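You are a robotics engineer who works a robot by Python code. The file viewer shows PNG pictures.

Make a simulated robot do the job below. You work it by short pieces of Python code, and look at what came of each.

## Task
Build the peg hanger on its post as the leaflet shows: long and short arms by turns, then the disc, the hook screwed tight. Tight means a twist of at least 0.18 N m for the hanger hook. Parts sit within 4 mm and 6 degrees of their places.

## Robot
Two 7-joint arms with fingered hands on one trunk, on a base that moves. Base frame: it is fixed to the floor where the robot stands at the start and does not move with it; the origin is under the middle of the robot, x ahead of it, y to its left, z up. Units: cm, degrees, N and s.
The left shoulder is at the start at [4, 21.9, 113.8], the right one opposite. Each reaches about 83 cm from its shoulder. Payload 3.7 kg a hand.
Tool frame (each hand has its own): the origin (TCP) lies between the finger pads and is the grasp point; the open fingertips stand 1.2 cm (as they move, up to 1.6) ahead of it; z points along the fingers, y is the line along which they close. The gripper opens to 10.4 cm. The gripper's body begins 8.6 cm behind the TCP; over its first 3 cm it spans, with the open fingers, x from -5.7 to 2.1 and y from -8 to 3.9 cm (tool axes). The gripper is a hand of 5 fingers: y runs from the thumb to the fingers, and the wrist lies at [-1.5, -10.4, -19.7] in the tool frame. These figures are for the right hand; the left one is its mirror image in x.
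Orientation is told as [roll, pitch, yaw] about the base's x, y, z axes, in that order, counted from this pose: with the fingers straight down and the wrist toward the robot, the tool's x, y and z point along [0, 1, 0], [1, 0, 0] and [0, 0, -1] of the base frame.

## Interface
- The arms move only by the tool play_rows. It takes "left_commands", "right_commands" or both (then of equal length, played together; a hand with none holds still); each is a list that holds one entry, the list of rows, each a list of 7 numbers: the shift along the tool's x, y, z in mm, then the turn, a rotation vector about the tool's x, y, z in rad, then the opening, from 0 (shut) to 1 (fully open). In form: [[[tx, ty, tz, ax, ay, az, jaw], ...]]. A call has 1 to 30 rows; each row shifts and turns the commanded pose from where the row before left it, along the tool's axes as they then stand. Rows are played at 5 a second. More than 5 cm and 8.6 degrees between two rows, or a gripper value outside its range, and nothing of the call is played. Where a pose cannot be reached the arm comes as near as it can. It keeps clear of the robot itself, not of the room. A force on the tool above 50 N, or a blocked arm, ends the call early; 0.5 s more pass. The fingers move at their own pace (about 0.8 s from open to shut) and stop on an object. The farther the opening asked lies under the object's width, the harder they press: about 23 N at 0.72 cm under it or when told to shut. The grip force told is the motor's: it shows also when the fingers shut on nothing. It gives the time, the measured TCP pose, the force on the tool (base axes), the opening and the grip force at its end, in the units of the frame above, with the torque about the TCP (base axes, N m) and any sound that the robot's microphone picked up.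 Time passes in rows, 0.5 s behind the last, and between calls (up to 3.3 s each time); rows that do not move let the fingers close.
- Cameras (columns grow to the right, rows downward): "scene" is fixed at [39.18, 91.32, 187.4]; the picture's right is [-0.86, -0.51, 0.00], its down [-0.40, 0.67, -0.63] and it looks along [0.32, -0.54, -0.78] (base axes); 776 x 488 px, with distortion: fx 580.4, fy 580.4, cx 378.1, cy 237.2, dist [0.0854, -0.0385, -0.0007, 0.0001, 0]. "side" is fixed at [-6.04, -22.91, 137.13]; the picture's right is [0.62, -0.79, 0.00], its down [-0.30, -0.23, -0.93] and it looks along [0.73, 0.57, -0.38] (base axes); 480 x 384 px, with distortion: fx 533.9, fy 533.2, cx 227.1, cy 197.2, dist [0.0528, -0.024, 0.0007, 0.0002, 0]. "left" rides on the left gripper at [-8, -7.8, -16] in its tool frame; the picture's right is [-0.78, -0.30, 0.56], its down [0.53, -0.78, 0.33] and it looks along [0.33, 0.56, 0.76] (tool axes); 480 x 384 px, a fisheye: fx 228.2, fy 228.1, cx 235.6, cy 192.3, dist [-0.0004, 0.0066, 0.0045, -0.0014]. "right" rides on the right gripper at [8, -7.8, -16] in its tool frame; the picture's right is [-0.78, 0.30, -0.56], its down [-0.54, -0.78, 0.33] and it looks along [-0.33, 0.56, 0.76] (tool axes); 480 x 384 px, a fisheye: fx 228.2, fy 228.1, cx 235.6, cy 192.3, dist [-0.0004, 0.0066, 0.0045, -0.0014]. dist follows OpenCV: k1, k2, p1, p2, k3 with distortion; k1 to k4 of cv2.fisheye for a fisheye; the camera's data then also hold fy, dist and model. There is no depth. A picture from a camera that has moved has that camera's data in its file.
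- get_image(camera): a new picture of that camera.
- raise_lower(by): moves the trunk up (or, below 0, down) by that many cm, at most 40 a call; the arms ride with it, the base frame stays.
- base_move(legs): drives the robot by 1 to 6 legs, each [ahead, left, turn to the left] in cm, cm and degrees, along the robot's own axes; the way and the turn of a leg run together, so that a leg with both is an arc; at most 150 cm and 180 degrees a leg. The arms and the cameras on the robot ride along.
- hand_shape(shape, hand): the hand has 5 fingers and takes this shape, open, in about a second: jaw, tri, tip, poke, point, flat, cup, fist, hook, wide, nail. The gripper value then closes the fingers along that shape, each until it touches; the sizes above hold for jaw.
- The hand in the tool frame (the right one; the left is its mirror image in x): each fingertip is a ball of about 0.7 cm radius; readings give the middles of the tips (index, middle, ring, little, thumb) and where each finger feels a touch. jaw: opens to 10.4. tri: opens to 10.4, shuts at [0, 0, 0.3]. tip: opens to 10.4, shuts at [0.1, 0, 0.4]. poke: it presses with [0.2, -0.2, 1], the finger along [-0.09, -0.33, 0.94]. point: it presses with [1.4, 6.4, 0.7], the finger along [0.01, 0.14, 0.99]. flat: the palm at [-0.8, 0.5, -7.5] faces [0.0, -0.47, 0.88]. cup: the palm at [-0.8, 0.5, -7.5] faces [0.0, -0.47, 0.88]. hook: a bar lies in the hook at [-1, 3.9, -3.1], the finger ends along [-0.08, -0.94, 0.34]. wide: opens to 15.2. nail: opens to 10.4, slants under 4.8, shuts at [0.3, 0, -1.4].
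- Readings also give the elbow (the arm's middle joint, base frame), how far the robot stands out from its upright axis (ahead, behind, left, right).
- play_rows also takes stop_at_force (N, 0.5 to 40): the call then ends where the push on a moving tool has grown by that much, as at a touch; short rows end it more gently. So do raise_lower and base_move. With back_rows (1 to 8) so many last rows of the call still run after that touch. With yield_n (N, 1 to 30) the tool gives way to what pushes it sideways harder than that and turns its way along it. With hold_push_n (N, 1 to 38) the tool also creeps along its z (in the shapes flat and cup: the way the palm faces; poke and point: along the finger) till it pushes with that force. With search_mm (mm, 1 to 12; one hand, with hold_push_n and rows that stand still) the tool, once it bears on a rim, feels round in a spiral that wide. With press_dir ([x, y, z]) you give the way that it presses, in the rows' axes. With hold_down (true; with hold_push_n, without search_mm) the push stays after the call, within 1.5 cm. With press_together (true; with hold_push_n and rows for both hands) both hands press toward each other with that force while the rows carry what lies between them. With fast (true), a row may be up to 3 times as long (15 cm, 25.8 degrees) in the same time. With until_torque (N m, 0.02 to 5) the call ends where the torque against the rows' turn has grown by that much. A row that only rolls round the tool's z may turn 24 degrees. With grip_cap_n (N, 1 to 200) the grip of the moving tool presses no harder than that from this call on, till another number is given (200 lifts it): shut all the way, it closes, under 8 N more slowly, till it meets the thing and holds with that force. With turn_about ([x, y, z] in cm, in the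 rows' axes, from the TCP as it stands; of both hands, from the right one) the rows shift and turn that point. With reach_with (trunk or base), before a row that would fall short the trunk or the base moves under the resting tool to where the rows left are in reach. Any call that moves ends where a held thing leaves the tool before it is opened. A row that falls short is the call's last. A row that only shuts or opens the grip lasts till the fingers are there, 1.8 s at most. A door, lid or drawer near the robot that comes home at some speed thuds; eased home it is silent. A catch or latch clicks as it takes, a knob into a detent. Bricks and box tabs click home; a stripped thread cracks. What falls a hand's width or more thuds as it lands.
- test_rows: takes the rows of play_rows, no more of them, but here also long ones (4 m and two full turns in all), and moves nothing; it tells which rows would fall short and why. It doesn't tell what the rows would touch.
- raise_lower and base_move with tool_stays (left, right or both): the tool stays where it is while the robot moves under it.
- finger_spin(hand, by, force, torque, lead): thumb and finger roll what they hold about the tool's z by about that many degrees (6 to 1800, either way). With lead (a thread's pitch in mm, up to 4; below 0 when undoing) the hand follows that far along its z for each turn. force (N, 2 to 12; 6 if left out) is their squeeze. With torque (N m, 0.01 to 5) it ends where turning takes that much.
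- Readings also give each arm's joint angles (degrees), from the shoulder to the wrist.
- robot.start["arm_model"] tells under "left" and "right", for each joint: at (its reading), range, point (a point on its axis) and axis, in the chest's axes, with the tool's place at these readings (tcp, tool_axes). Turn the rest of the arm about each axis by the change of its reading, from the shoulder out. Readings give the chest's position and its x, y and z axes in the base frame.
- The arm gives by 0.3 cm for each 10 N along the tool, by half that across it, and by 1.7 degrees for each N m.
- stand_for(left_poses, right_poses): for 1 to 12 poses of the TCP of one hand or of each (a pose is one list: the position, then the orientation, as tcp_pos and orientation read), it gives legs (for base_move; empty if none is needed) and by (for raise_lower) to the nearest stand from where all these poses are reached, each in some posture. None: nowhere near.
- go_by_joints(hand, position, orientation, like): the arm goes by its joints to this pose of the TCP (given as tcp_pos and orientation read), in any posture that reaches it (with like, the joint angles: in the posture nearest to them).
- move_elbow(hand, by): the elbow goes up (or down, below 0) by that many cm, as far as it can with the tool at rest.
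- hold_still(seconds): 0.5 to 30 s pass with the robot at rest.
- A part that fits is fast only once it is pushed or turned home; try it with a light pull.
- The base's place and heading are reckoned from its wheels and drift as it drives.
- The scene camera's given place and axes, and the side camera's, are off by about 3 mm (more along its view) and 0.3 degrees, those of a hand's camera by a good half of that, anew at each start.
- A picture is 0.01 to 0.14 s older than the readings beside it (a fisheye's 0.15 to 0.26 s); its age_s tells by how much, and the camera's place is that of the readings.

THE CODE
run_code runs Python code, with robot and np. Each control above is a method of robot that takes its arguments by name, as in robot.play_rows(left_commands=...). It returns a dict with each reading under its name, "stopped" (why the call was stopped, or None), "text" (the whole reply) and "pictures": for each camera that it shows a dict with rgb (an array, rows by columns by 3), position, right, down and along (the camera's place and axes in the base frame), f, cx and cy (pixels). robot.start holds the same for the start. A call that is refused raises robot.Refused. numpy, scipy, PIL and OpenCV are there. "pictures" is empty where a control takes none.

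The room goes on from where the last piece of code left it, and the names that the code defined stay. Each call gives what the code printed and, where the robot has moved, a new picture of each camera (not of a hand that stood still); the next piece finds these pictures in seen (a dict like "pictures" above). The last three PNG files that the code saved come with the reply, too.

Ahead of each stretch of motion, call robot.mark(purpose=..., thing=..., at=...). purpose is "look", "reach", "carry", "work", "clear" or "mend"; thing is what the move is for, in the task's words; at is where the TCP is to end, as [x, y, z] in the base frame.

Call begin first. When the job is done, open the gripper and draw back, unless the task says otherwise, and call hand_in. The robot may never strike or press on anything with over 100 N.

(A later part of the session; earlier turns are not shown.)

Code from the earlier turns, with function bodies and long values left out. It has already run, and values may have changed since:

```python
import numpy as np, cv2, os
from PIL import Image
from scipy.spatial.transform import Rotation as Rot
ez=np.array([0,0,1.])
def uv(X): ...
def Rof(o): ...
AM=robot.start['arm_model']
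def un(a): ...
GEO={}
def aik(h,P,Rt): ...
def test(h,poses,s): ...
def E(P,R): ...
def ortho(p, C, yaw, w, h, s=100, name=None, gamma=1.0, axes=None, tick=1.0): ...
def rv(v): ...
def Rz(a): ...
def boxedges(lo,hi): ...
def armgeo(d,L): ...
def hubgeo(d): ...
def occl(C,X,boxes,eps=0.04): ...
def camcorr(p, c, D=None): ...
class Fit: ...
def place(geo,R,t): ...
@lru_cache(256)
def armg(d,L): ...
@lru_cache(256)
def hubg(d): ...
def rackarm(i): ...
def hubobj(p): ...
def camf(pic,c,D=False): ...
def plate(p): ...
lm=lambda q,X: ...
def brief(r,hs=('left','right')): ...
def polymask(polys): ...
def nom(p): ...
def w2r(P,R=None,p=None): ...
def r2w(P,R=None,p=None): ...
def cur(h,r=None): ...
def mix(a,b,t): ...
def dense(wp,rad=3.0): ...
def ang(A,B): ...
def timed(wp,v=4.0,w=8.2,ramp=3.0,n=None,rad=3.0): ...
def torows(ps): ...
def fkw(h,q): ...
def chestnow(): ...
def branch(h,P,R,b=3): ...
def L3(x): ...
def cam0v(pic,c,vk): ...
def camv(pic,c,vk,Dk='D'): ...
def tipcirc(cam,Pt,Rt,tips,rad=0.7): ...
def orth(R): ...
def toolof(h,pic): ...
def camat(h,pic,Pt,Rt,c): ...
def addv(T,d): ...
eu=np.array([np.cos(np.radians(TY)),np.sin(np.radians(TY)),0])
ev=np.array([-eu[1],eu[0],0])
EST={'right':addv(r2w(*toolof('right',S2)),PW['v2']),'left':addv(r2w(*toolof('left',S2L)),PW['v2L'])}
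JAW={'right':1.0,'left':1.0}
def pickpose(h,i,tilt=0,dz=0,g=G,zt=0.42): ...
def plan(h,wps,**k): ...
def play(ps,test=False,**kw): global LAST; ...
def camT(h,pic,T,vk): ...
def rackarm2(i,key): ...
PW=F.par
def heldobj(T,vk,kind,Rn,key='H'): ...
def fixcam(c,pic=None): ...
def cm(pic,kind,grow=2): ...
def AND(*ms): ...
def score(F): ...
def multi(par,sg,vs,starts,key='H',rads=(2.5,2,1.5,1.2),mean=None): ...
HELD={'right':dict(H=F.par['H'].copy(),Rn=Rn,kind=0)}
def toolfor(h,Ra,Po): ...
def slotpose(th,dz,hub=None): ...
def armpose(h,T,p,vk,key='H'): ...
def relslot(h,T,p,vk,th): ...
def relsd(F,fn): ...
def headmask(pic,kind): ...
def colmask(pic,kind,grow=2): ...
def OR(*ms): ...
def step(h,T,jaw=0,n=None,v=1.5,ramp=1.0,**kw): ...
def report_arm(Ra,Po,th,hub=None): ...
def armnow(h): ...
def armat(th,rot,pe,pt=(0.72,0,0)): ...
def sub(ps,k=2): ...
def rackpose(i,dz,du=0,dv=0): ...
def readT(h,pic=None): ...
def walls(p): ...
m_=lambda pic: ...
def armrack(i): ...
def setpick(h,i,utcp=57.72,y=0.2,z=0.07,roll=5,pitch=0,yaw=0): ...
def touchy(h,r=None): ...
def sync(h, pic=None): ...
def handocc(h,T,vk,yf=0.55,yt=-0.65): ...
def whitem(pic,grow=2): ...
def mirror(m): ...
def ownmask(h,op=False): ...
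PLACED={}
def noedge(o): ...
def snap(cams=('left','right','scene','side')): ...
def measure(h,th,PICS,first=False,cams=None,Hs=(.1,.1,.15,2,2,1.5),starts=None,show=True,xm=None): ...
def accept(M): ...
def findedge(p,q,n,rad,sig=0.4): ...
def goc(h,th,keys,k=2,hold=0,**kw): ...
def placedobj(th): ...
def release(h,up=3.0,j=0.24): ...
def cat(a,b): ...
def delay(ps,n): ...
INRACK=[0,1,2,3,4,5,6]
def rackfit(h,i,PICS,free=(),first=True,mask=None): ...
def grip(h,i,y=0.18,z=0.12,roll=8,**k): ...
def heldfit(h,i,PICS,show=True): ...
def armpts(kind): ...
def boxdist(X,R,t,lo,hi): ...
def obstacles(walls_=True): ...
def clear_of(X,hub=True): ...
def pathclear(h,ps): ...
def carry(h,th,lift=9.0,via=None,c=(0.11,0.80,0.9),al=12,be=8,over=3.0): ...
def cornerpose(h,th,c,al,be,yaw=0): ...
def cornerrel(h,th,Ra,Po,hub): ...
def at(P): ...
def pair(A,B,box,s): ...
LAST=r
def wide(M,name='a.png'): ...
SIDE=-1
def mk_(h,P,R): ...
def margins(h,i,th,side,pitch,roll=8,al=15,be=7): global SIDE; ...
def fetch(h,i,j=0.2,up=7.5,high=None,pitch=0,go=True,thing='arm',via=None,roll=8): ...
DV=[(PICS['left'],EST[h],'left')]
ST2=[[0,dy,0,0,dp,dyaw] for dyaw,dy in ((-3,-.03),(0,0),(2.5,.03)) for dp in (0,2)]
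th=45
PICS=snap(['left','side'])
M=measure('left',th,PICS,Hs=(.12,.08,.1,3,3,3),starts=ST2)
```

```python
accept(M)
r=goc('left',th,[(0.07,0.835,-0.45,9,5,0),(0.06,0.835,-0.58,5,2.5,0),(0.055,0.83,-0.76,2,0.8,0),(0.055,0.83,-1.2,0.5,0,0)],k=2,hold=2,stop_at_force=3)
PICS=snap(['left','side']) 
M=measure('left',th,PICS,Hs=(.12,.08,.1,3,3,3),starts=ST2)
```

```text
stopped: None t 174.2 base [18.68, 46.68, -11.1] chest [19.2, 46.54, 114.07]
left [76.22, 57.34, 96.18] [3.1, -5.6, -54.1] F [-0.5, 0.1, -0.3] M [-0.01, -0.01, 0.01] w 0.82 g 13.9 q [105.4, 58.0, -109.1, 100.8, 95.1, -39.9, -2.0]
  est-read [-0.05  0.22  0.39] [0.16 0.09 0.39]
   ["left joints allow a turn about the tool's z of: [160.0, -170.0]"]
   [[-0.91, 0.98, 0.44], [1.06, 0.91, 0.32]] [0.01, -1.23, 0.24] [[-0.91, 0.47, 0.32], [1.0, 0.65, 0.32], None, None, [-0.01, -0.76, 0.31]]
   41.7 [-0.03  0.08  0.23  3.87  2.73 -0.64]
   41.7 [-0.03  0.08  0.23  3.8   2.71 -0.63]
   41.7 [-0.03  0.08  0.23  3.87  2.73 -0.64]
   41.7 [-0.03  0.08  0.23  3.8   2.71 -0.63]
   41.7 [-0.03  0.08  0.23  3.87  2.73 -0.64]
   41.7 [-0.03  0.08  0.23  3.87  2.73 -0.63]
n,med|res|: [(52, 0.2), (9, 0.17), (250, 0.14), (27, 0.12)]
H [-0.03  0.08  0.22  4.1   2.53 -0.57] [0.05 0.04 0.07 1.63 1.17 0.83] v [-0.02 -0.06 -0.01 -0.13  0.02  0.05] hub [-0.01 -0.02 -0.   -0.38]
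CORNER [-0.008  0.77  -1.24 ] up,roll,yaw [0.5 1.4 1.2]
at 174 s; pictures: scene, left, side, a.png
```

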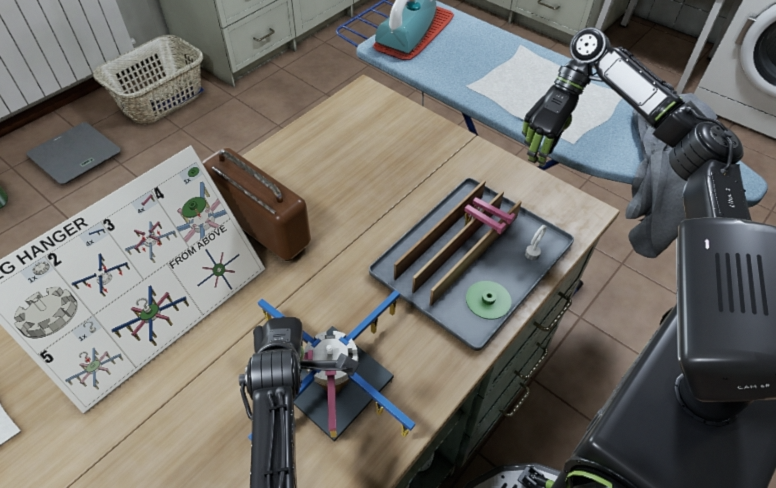

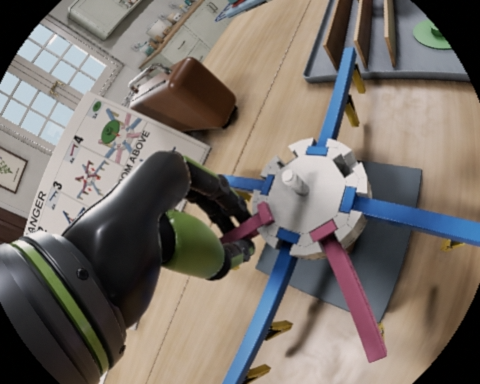

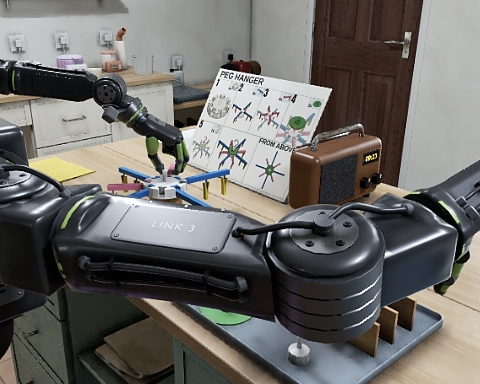

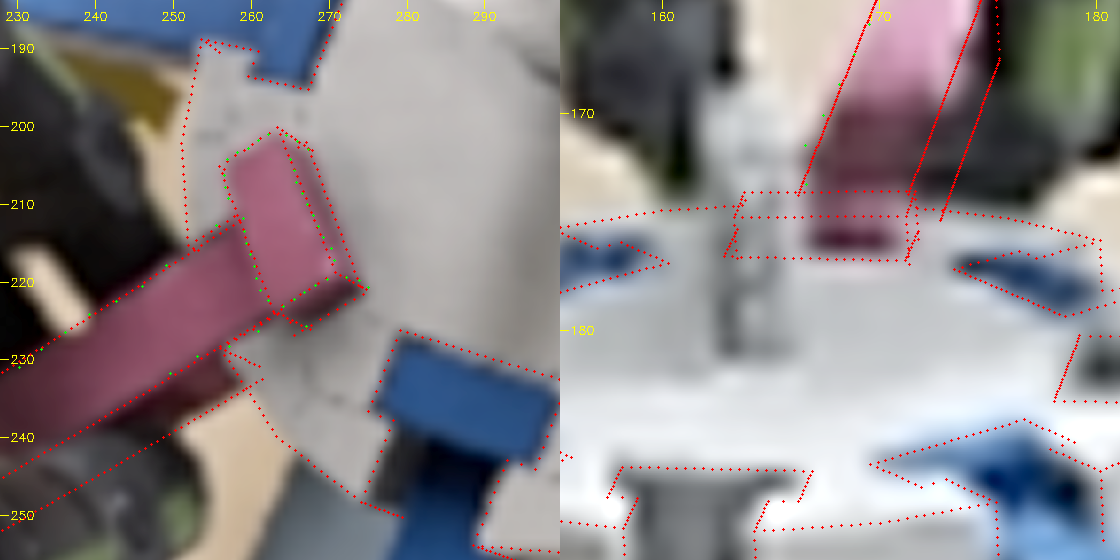

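```python
accept(M)
r=goc('left',th,[(0.02,0.79,-1.6,0.8,1.0,0.6),(0.02,0.79,-1.90,0.8,1.0,0.6)],k=2,hold=2,stop_at_force=3.5)
PICS=snap(['left','side']) 
M=measure('left',th,PICS,Hs=(.12,.08,.1,3,3,3),starts=ST2)
```

```text
stopped: None t 175.6 base [18.68, 46.68, -11.0] chest [19.19, 46.54, 114.07]
left [76.31, 57.37, 95.53] [3.1, -5.6, -54.5] F [-0.4, -0.9, 1.0] M [-0.03, -0.01, 0.0] w 0.81 g 13.2 q [104.6, 57.9, -109.0, 100.4, 95.4, -39.4, -3.1]
  est-read [-0.14  0.12  0.38] [0.51 0.12 0.24]
   ["left joints allow a turn about the tool's z of: [160.0, -170.0]"]
   [[-0.91, 0.98, 0.44], [0.93, 1.12, 0.32]] [0.01, -1.23, 0.24] [[-0.88, 0.51, 0.31], [1.02, 0.56, 0.32], None, None, [0.04, -0.64, 0.29]]
   33.7 [-0.06  0.09  0.2   3.36  2.48 -1.12]
   35.4 [-0.04  0.09  0.21  3.92  1.92 -1.21]
   33.8 [-0.06  0.09  0.2   3.2   2.55 -1.03]
   32.0 [-0.1   0.07  0.15  3.2   3.1  -1.4 ]
   33.9 [-0.05  0.09  0.21  3.17  2.4  -0.94]
   33.2 [-0.11  0.07  0.15  2.79  3.23 -1.22]
n,med|res|: [(39, 0.23), (13, 0.26), (252, 0.13), (28, 0.15)]
H [-0.05  0.09  0.22  4.04  2.06 -1.23] [0.06 0.04 0.06 1.88 1.21 0.96] v [-0.   -0.01  0.05 -0.25  0.15 -0.02] hub [-0.03 -0.02 -0.   -0.18]
CORNER [ 0.041  0.821 -1.863] up,roll,yaw [1.  1.1 0.1]
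at 176 s; pictures: scene, left, side, a.png
```

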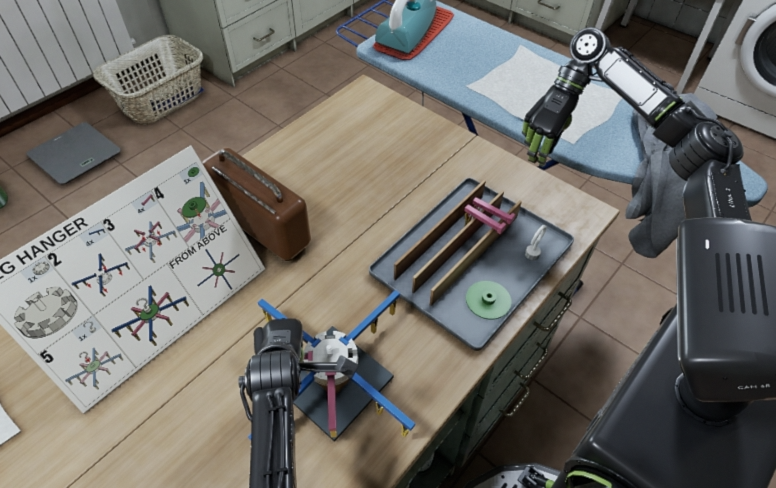

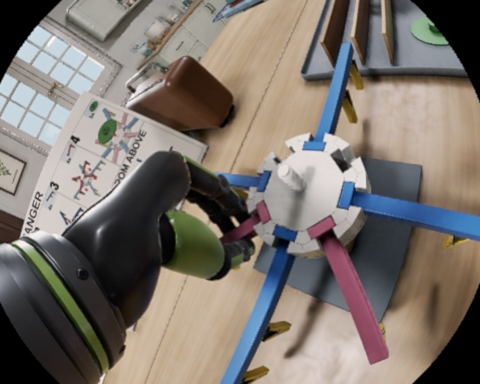

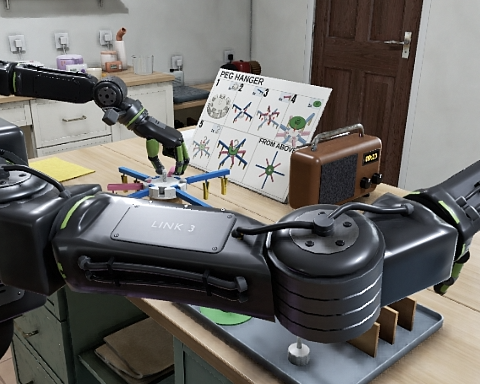

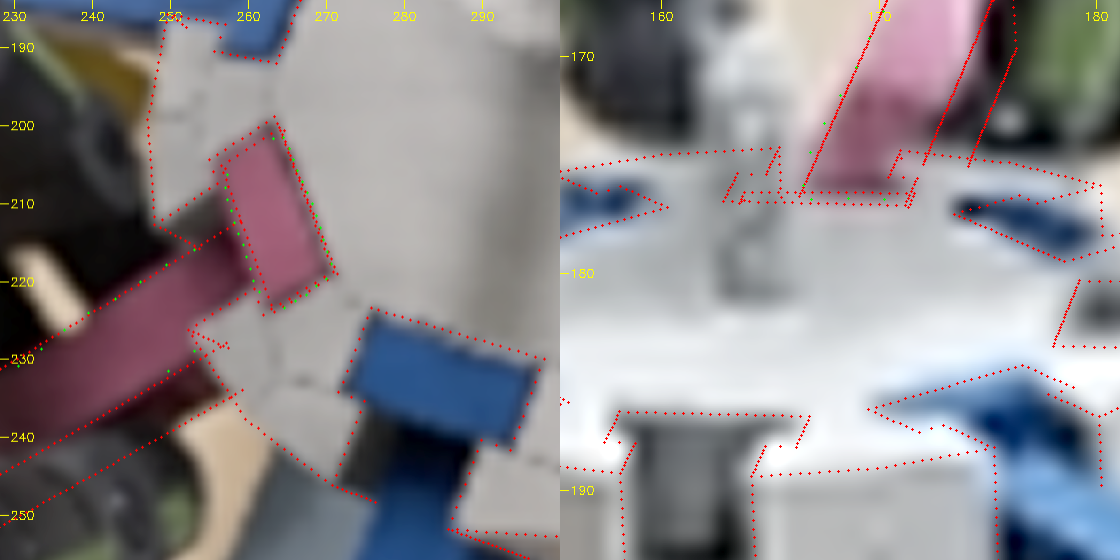

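```python
accept(M); PLACED[45]=1
print(AM['right']['range'], GEO['right']['d'][[0,-1]])
c0,Rc0=chestnow()
def mst(h,P,R,du=0,dv=0,dz=0,dy=0,b=3,det=False):
    Pr,Rr=w2r(P,R); c=c0+du*eu+dv*ev+dz*ez; Rc=Rz(dy)@Rc0
    o=aik(h,Rc.T@(Pr-c),Rc.T@Rr)
    if o is None: return -99
    Q,m,d=o; k=m[b].argmax()
    return (round(float(m[b][k])),Q[b][k].round()) if det else round(float(m[b][k]))
sv={k:dict(v) for k,v in HELD.items()}
def poses135(pitch,side):
    global SIDE
    SIDE=side; Pk,Rk=setpick('right',5,y=0.18,z=0.12,roll=8,pitch=pitch)
    a=toolfor('right',*cornerpose('right',-135,(0.15,0.8,0.6),14,7)); b=toolfor('right',*cornerpose('right',-135,(0,0.88,-1.75),0,0)); SIDE=-1
    return [(Pk,Rk),(a[0]+5*ez,a[1]),a,b]
L=poses135(0,-1); print([mst('right',*x,det=True) for x in L])
for dz in (-8,0,8):
  for dv in (0,10,15,20,25,30):
    print('dz',dz,'dv',dv,[mst('right',*x,dv=dv,dz=dz) for x in L],'yaw@hook top',[ (y,mst('right',PW['hub'][:3]+10*ez,Rof([0,0,y]),dv=dv,dz=dz)) for y in (-100,-80,-60,-40,-10,20,50,80,110,140,160,180)])
HELD.update(sv)
```

```text
[[-66.0, 170.0], [-23.0, 147.0], [-147.0, 147.0], [2.0, 144.0], [-164.0, 164.0], [-115.0, 115.0], [-172.0, 172.0]] [60.96247578 22.76627808]
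[(36, array([ 77.,  62., -76.,  79., 127., -79., -77.])), (-9, array([ 107.,  -32.,  -98.,   51.,   71., -123.,  108.])), (-8, array([  98.,  -31.,  -98.,   52.,   64., -123.,  111.])), (2, array([  98.,  -21.,  -99.,   71.,   68., -113.,  131.]))]
dz -8 dv 0 [31, -10, -9, 2] yaw@hook top [(-100, -99), (-80, -99), (-60, -99), (-40, -6), (-10, 8), (20, 17), (50, 20), (80, 13), (110, -99), (140, -99), (160, -99), (180, -99)]
dz -8 dv 10 [21, 7, 8, 17] yaw@hook top [(-100, -99), (-80, -2), (-60, 8), (-40, 17), (-10, 28), (20, 35), (50, 37), (80, 32), (110, 17), (140, -99), (160, -99), (180, -99)]
dz -8 dv 15 [15, 13, 13, 23] yaw@hook top [(-100, -2), (-80, 7), (-60, 16), (-40, 24), (-10, 35), (20, 44), (50, 45), (80, 37), (110, 18), (140, -99), (160, -99), (180, -99)]
dz -8 dv 20 [-99, 19, 20, 25] yaw@hook top [(-100, 6), (-80, 14), (-60, 23), (-40, 30), (-10, 37), (20, 47), (50, 48), (80, 34), (110, 17), (140, -99), (160, -99), (180, -99)]
dz -8 dv 25 [-99, 20, 20, 25] yaw@hook top [(-100, 8), (-80, 16), (-60, 24), (-40, 29), (-10, 37), (20, 46), (50, 46), (80, 32), (110, 16), (140, -5), (160, -99), (180, -99)]
dz -8 dv 30 [-99, 18, 19, 23] yaw@hook top [(-100, 10), (-80, 17), (-60, 23), (-40, 29), (-10, 38), (20, 45), (50, 45), (80, 30), (110, 14), (140, -5), (160, -16), (180, -20)]
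dz 0 dv 0 [36, -9, -8, 2] yaw@hook top [(-100, -99), (-80, -99), (-60, -15), (-40, -2), (-10, 11), (20, 19), (50, 23), (80, 18), (110, -99), (140, -99), (160, -99), (180, -99)]
dz 0 dv 10 [26, 7, 7, 16] yaw@hook top [(-100, -6), (-80, 3), (-60, 11), (-40, 18), (-10, 29), (20, 37), (50, 40), (80, 36), (110, 25), (140, -99), (160, -99), (180, -99)]
dz 0 dv 15 [20, 13, 13, 22] yaw@hook top [(-100, 4), (-80, 11), (-60, 18), (-40, 25), (-10, 37), (20, 46), (50, 48), (80, 43), (110, 27), (140, 4), (160, -99), (180, -99)]
dz 0 dv 20 [7, 19, 19, 24] yaw@hook top [(-100, 10), (-80, 17), (-60, 25), (-40, 31), (-10, 40), (20, 50), (50, 54), (80, 42), (110, 26), (140, 7), (160, -6), (180, -99)]
dz 0 dv 25 [-99, 19, 19, 23] yaw@hook top [(-100, 14), (-80, 20), (-60, 25), (-40, 31), (-10, 40), (20, 49), (50, 53), (80, 40), (110, 24), (140, 8), (160, -2), (180, -7)]
dz 0 dv 30 [-99, 18, 17, 21] yaw@hook top [(-100, 14), (-80, 20), (-60, 25), (-40, 31), (-10, 40), (20, 50), (50, 52), (80, 38), (110, 21), (140, 7), (160, -1), (180, -4)]
dz 8 dv 0 [40, -8, -9, 2] yaw@hook top [(-100, -99), (-80, -99), (-60, -11), (-40, 0), (-10, 11), (20, 20), (50, 24), (80, 20), (110, 4), (140, -99), (160, -99), (180, -99)]
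dz 8 dv 10 [30, 7, 6, 15] yaw@hook top [(-100, -2), (-80, 5), (-60, 12), (-40, 19), (-10, 30), (20, 38), (50, 41), (80, 37), (110, 27), (140, 7), (160, -99), (180, -99)]
dz 8 dv 15 [23, 13, 12, 21] yaw@hook top [(-100, 7), (-80, 13), (-60, 19), (-40, 26), (-10, 38), (20, 47), (50, 49), (80, 45), (110, 33), (140, 14), (160, -99), (180, -99)]
dz 8 dv 20 [-99, 18, 18, 23] yaw@hook top [(-100, 13), (-80, 19), (-60, 25), (-40, 32), (-10, 40), (20, 52), (50, 56), (80, 49), (110, 32), (140, 15), (160, 5), (180, -1)]
dz 8 dv 25 [-99, 19, 18, 21] yaw@hook top [(-100, 17), (-80, 21), (-60, 27), (-40, 32), (-10, 40), (20, 51), (50, 56), (80, 46), (110, 30), (140, 15), (160, 8), (180, 4)]
dz 8 dv 30 [-99, 18, 16, 20] yaw@hook top [(-100, 18), (-80, 21), (-60, 26), (-40, 32), (-10, 41), (20, 54), (50, 56), (80, 44), (110, 28), (140, 15), (160, 8), (180, 6)]
at 176 s; pictures: none, as the robot has not moved
```

```python
sv={k:dict(v) for k,v in HELD.items()}
for dv in (13,15,17):
  for i in (5,6):
    Pk,Rk=setpick('right',i,y=0.18,z=0.12,roll=8); print(dv,i,[mst('right',Pk+z*ez,Rk,dv=dv) for z in (0,10)],end='; ')
  a=toolfor('right',*cornerpose('right',-45,(0.15,0.8,0.6),15,7)); print('slot-45',mst('right',*a,dv=dv))
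HELD.update(sv)
print(uv(r2w(cur('right')[0])), uv(np.array(LAST['left_elbow'])), LAST['stands out'])
P4=snap(['left','right'])
Image.fromarray(np.hstack([cv2.resize(P4[c]['rgb'],None,fx=1.6,fy=1.6,interpolation=cv2.INTER_CUBIC) for c in P4])).save('a.png')
s=robot.start['pictures']; Image.fromarray(np.vstack([np.hstack([s['left']['rgb'],s['side']['rgb']]),np.pad(s['scene']['rgb'],((0,0),(0,184),(0,0)))])).save('b.png')
```

```text
13 5 [23, 16]; 13 6 [15, 7]; slot-45 56
15 5 [20, 13]; 15 6 [9, 0]; slot-45 59
17 5 [16, 9]; 17 6 [-99, -99]; slot-45 60
[ 55.85115704   3.99108659 101.98      ] [ 32.53064322  96.94579388 118.24      ] [59.1, 35.7, 55.0, 61.2]
at 176 s; pictures: a.png, b.png
```

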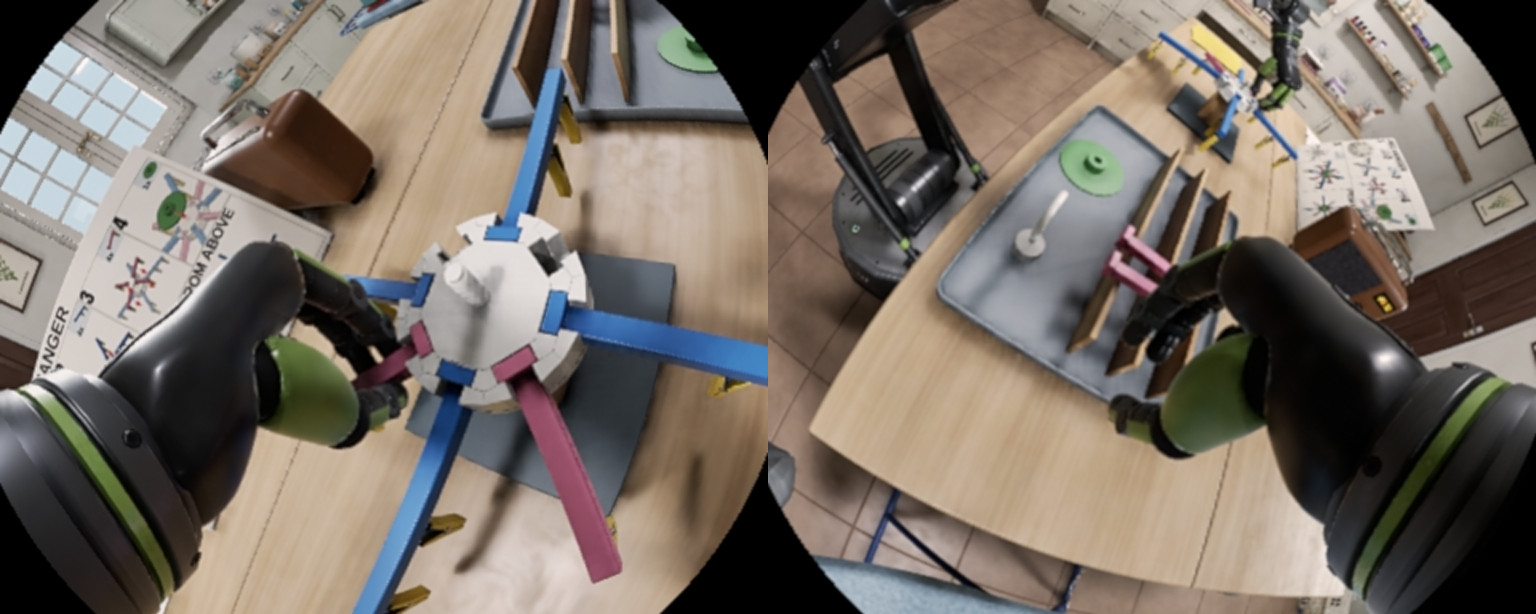

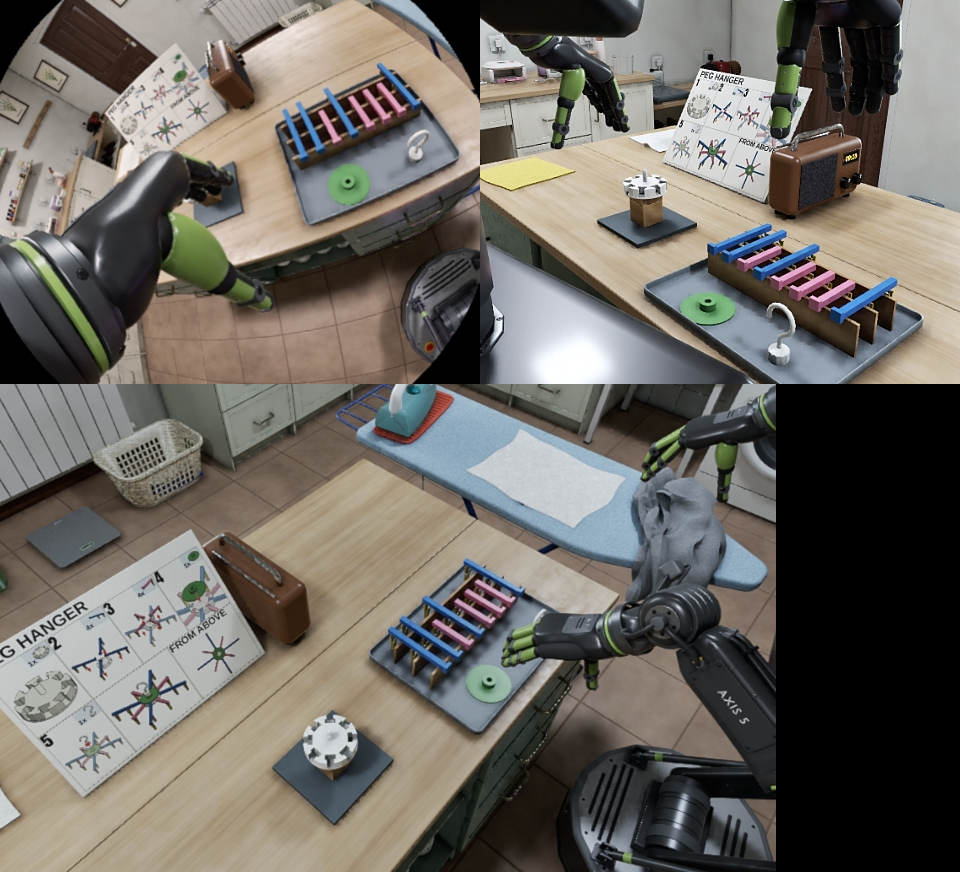

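```python
sync('left'); P,R=EST['left']; P1=P+0.1*ez
Tr=r2w(*cur('right')); print('right est-read',EST['right'][0]-Tr[0]); EST['right']=(Tr[0]+np.array([0.03,0.1,0.12]),Tr[1])
pl=timed([(P1,R,0.24),(P1+5.5*ez,R,0.24,2.0),(P1+6.5*ez+4*ev,R,0.24)],v=3.8,w=8.2,ramp=3)
h='right'; Pk,Rk=setpick(h,6,y=0.18,z=0.12,roll=8); Pp=Pk+2.2*ez
pr=plan(h,[(np.r_[Pp[:2],99.5],Rk,0.19,3.0),(Pp,Rk,0.19)],v=3.8,w=8.2,ramp=3)
play({'left':pl,'right':pr},test=True)
robot.mark(purpose='clear',thing='short arm seated in the hub',at=at(P1))
play({'left':[(P,R,0),(P1,R,0.24),(P1,R,0.24)]})
robot.mark(purpose='reach',thing='third short arm in the rack',at=at(Pk))
r=play({'left':pl,'right':pr+[pr[-1]]})
PICS=snap(['right','scene'])
p,T=rackfit(h,6,PICS,free=(5,6))
```

```text
right est-read [0.35154036 0.46701612 0.05800971]
8 rows; every row is in reach
stopped: None t 176.5 base [18.68, 46.68, -11.0] chest [19.2, 46.55, 114.07]
left [76.28, 57.28, 95.68] [3.1, -5.6, -54.5] F [-1.1, -0.3, 0.2] M [0.0, -0.01, -0.01] w 2.22 g 0.0 q [104.7, 57.9, -109.0, 100.6, 95.3, -39.6, -2.8]
  est-read [-0.11  0.2   0.38] [0.08 0.08 0.07]
   ["left joints allow a turn about the tool's z of: [160.0, -170.0]"]
stopped: None t 178.5 base [18.68, 46.68, -11.0] chest [19.21, 46.6, 114.01]
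left [77.02, 61.37, 102.13] [3.1, -5.6, -54.5] F [0.6, 0.0, 0.5] M [0.03, 0.01, 0.0] w 2.56 g 0.0 q [110.5, 61.8, -104.9, 96.7, 105.2, -49.7, -12.4]
right [59.53, 5.09, 95.01] [-0.3, -7.7, 82.4] F [0.4, -0.4, 0.1] M [0.0, 0.01, 0.01] w 1.97 g 0.1 q [77.6, 61.3, -71.9, 72.1, 126.5, -89.0, -82.5]
  est-read [-0.09  0.04  0.43] [0.08 0.08 0.07]
  est-read [ 0.05 -0.09  0.39] [0.33 0.26 0.26]
   ["left joints allow a turn about the tool's z of: [140.0, -190.0]", "right joints allow a turn about the tool's z of: [240.0, -90.0]"]
   161.5 [-0.    0.29 -0.07 -0.04 -0.21 -0.02]
   161.5 [-0.    0.29 -0.07 -0.04 -0.21 -0.02]
   161.5 [-0.    0.29 -0.07 -0.04 -0.21 -0.02]
   161.5 [-0.    0.29 -0.07 -0.04 -0.21 -0.02]
   161.5 [-0.    0.29 -0.07 -0.04 -0.21 -0.02]
n,med|res|: [(240, 0.19), (115, 0.11)]
v [-0.    0.31 -0.04 -0.12 -0.14 -0.04] [0.04 0.03 0.06 0.16 0.21 0.08] [(5, array([-0.  ,  0.04, -0.68])), (6, array([0.01, 0.05, 0.19]))]
at 179 s; pictures: scene, right, left, side, a.png
```

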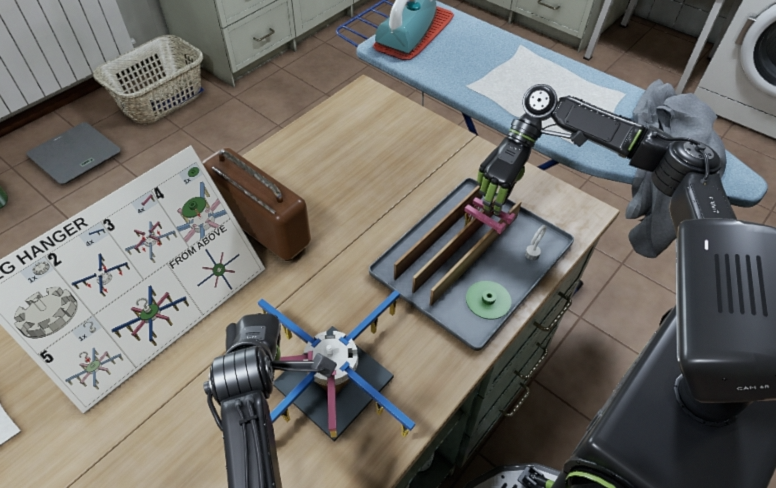

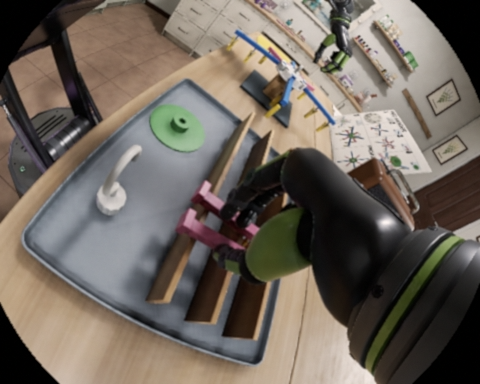

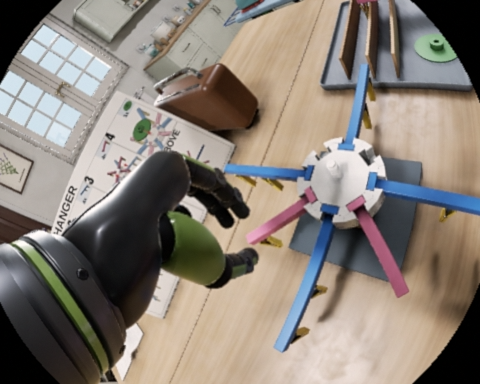

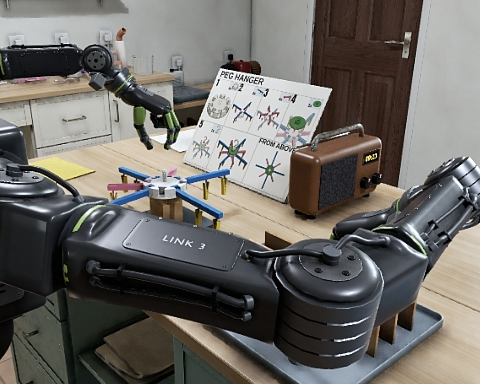

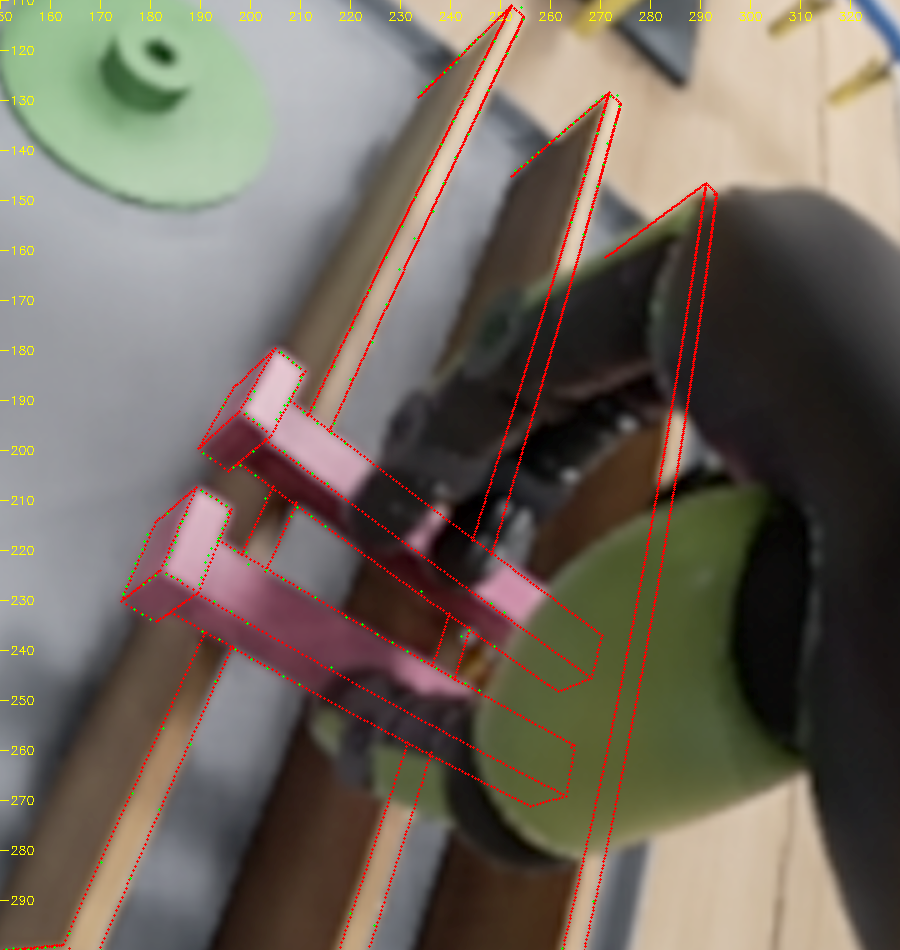

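```python
EST[h]=addv(T,p['v'])
for k in (5,6): PW['a%d'%k]=p['a%d'%k].copy()
DV.append((PICS['right'],EST[h],'right'))
def grip(h,i,y=0.18,z=0.12,roll=8,cap=14,**k):
    Pk,Rk=setpick(h,i,y=y,z=z,roll=roll,**k); j=JAW[h]; Pa=Pk+0.6*ez+0.08*Rk[:,1]
    ps=[EST[h]+(j,),(mix(EST[h]+(j,),(Pa,Rk,j),0.45)[0]*[0,0,1]+Pa*[1,1,0],Rk,j),(Pa,Rk,j),(Pk+0.1*ez,Rk,j),(Pk,Rk,j),(Pk,Rk,0.0),(Pk,Rk,0.0)]
    r=play({h:ps},stop_at_force=5,grip_cap_n=cap); print(r[h+'_fingertips'],r.get(h+'_touch')); return r
r=grip(h,6,y=0.25)
PICS=snap(['right','scene'])
H,T=heldfit(h,6,PICS); DV.append((PICS['right'],T,'right'))
```

```text
stopped: None t 180.9 base [18.68, 46.68, -11.0] chest [19.22, 46.59, 114.01]
right [59.52, 4.59, 93.0] [-0.2, -7.7, 82.9] F [-0.2, 0.0, 0.4] M [-0.02, -0.01, 0.01] w 0.7 g 14.3 q [75.3, 61.0, -72.0, 70.9, 126.1, -88.3, -85.1]
  est-read [0.06 0.4  0.19] [ 0.32  0.16 -0.07]
   ["right joints allow a turn about the tool's z of: [240.0, -90.0]"]
[[0.88, 0.9, 0.45], [-0.8, 1.11, 0.44], [-2.59, -0.68, -5.8], [-3.62, -0.74, -6.48], [0.01, -1.16, 0.28]] [[0.94, 0.5, 0.47], [-0.87, 0.63, 0.28], None, None, [0.02, -0.77, 0.27]]
v [ 0.   -0.05  0.14 -0.32 -0.05  0.23] H [ 0.24 -0.11  0.22 -5.81  0.51  5.07] score 43 touch y -0.1
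at 181 s; pictures: scene, right, side, a.png
```

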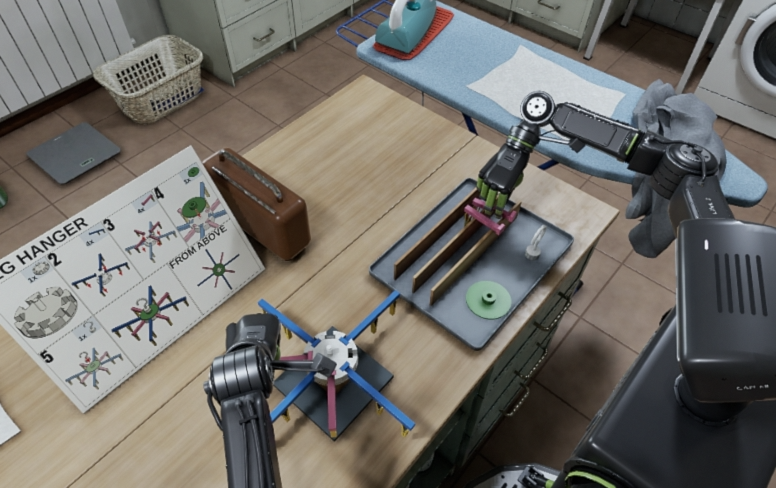

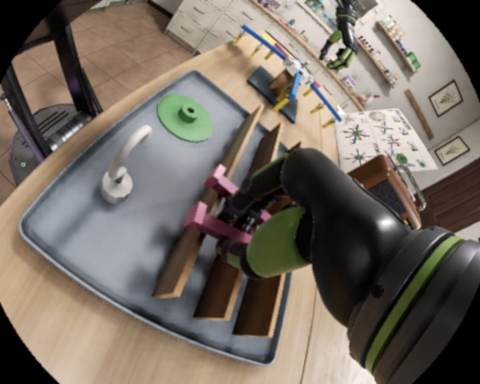

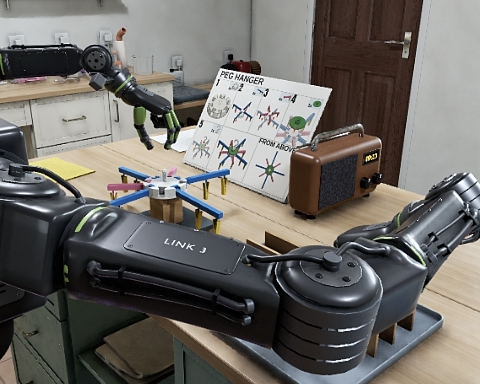

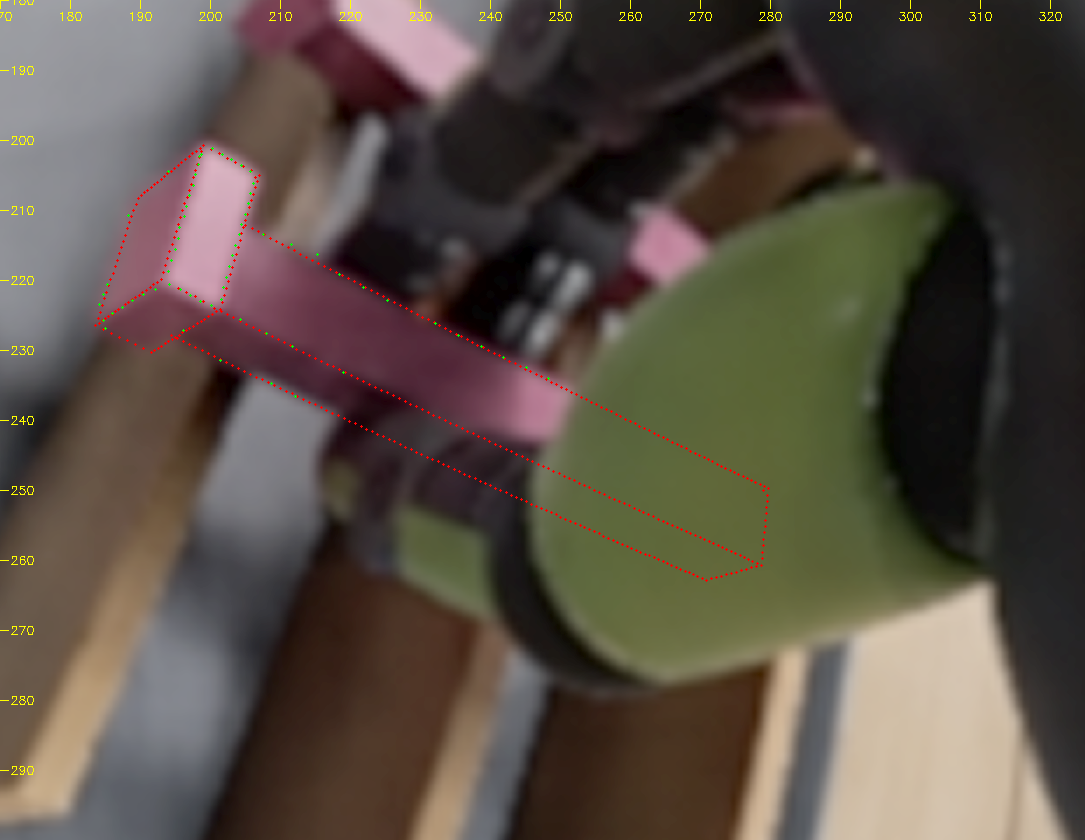

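```python
HELD[h]['H']=H; EST[h]=T; INRACK.remove(6); sync(h); th=-45
P,R=EST[h]
robot.mark(purpose='carry',thing='third short arm to its hub slot',at=at(toolfor(h,*cornerpose(h,th,(0,.885,-1.71),0,0))[0]))
ps=plan(h,[(P+10*ez,R,0)],v=3.8,ramp=3); print(pathclear(h,ps))
r=play({h:ps})
off={k:(EST[k][0]-r2w(cur(k)[0]),EST[k][1]@r2w(*cur(k))[1].T) for k in ('left','right')}
r=robot.base_move(legs=[[0,16,0]]); LAST=r; brief(r,('left','right'))
for k in off:
    Tr=r2w(*cur(k)); EST[k]=(Tr[0]+off[k][0],off[k][1]@Tr[1]); print(k,np.round(uv(EST[k][0]),2))
print(r['right_fingertips'],r['right_touch'])
PICS=snap()
```

```text
[0.  0.2 0.5 0.9 0.9 0.9 0.9 1.4 2.1 2.7 3.5 3.7 4. ]
stopped: None t 182.9 base [18.68, 46.68, -11.0] chest [19.34, 46.65, 114.26]
right [59.49, 4.68, 102.7] [-0.2, -7.7, 83.0] F [-0.6, 0.7, -0.4] M [0.0, 0.0, -0.01] w 0.6 g 14.0 q [85.3, 59.8, -68.6, 69.4, 126.5, -97.8, -76.6]
  est-read [0.1  0.26 0.63] [ 0.    0.03 -0.05]
   ["right joints allow a turn about the tool's z of: [250.0, -80.0]"]
stopped: None t 185.0 base [22.25, 62.62, -11.0] chest [22.47, 62.8, 114.27]
left [80.18, 77.14, 102.16] [3.1, -5.5, -54.6] F [-0.8, -0.4, -0.1] M [-0.01, -0.02, -0.03] w 2.56 g 0.2 q [110.3, 61.8, -105.0, 97.0, 104.8, -49.4, -12.1]
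right [62.5, 20.49, 102.67] [-0.3, -7.7, 82.7] F [0.0, 0.1, 0.0] M [-0.02, 0.02, -0.04] w 0.6 g 13.7 q [85.2, 59.9, -68.6, 69.4, 126.6, -97.8, -76.6]
left [ 64.12  91.18 102.6 ]
right [ 57.69  32.45 103.3 ]
[[0.92, 0.78, 0.35], [-0.8, 0.98, 0.41], [-2.45, -0.39, -6.47], [-3.69, -0.61, -7.09], [0.18, -1.31, 0.22]] [[0.95, 0.43, 0.37], [-0.78, 0.5, 0.3], None, None, [0.11, -0.89, 0.33]]
at 185 s; pictures: scene, right, left, side
```

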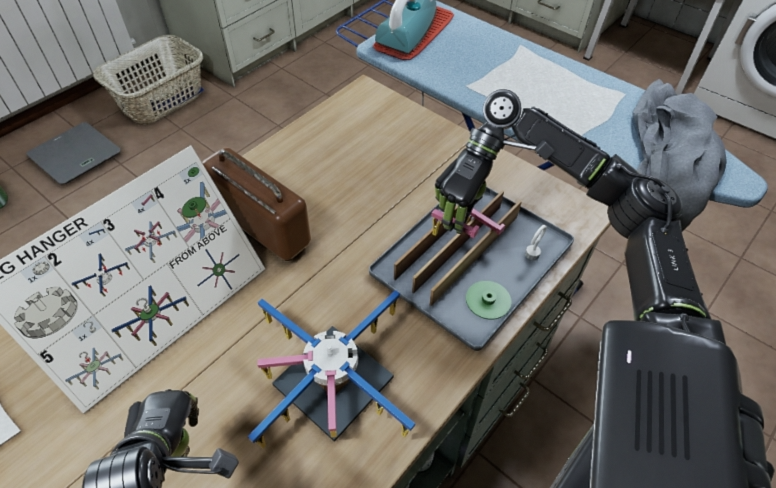

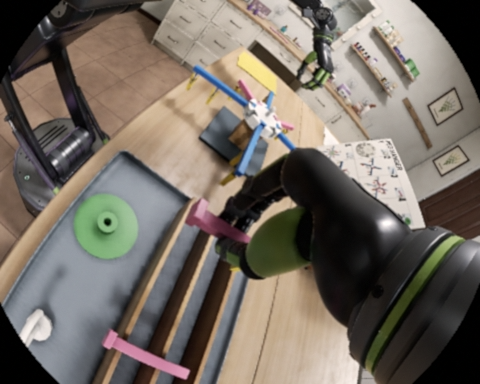

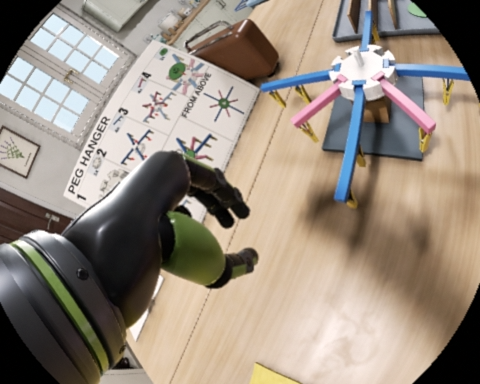

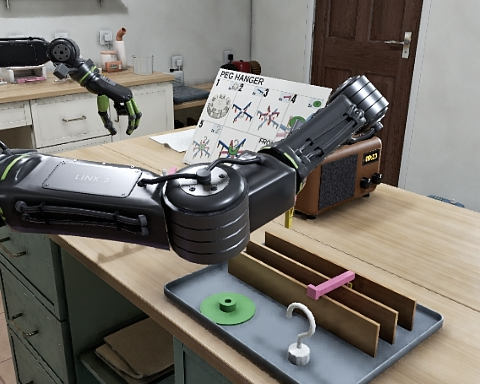

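```python
def regist(h,PICS,objs,mask=None,box=None,s=4,name='a.png',sg=(.5,.5,.2,.3,.3,.4),d=0.35):
    T=EST[h]; par=dict(PW); par['v']=np.zeros(6)
    vv=[(PICS[h],camT(h,PICS[h],T,'v'),objs,mask)]
    F=multi(par,{'v':list(sg)},vv,[[0]*6]+[[a,b,0,0,0,0] for a,b in ((d,0),(-d,0),(0,d),(0,-d))],key='v',rads=(4,3,2,1.5))
    F=Fit(F.par,{'v':list(sg)},vv,mean=par); p=F.solve((1.5,1.2)); print(h,'v',p['v'].round(2),F.sd['v'].round(2))
    if box: F.show(0,box,s,name,gamma=0.85)
    return addv(T,p['v'])
pl=[placedobj(t) for t in PLACED]
TL=regist('left',PICS,[hubobj,plate,walls]+[noedge(o) for o in pl],None,(290,0,470,170),5)
mkr=polymask([[(180,190),(180,270),(480,384),(480,150),(300,140),(215,200)]])
TR=regist('right',PICS,[hubobj,plate,walls]+[noedge(o) for o in pl],mkr,(60,60,330,384),3,'b.png')
for k,T in (('left',TL),('right',TR)): print(k,T[0]-r2w(cur(k)[0]),np.degrees(Rot.from_matrix(T[1]@r2w(*cur(k))[1].T).as_rotvec()))
print(PW['D'])
```

```text
270.7 [ 0.02  0.18 -0.26  0.03  0.06 -0.11]
   270.6 [ 0.02  0.17 -0.26  0.03  0.05 -0.11]
   270.7 [ 0.02  0.18 -0.26  0.03  0.06 -0.11]
   270.7 [ 0.02  0.18 -0.26  0.03  0.06 -0.11]
   270.6 [ 0.02  0.17 -0.26  0.03  0.05 -0.11]
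n,med|res|: [(339, 0.15)]
left v [ 0.02  0.19 -0.24  0.05  0.06 -0.11] [0.04 0.06 0.07 0.14 0.12 0.07]
   188.9 [-0.01  0.12 -0.25 -0.27  0.07 -0.03]
   151.7 [ 0.47  0.13 -0.26 -0.33  0.04  0.71]
   188.9 [-0.01  0.12 -0.25 -0.27  0.07 -0.03]
   188.9 [-0.01  0.12 -0.25 -0.27  0.07 -0.03]
   188.9 [-0.01  0.12 -0.25 -0.27  0.07 -0.03]
n,med|res|: [(243, 0.18)]
right v [-0.01  0.1  -0.24 -0.26  0.07 -0.02] [0.05 0.14 0.08 0.13 0.19 0.06]
left [-0.09214631  0.23854484  0.19685433] [ 0.12776714  0.14529904 -0.04027793]
right [0.08762888 0.36421498 0.38869441] [-0.25787256  0.10487595 -0.06939884]
[-0.02786696  0.52588019  0.33971545]
at 185 s; pictures: a.png, b.png
```

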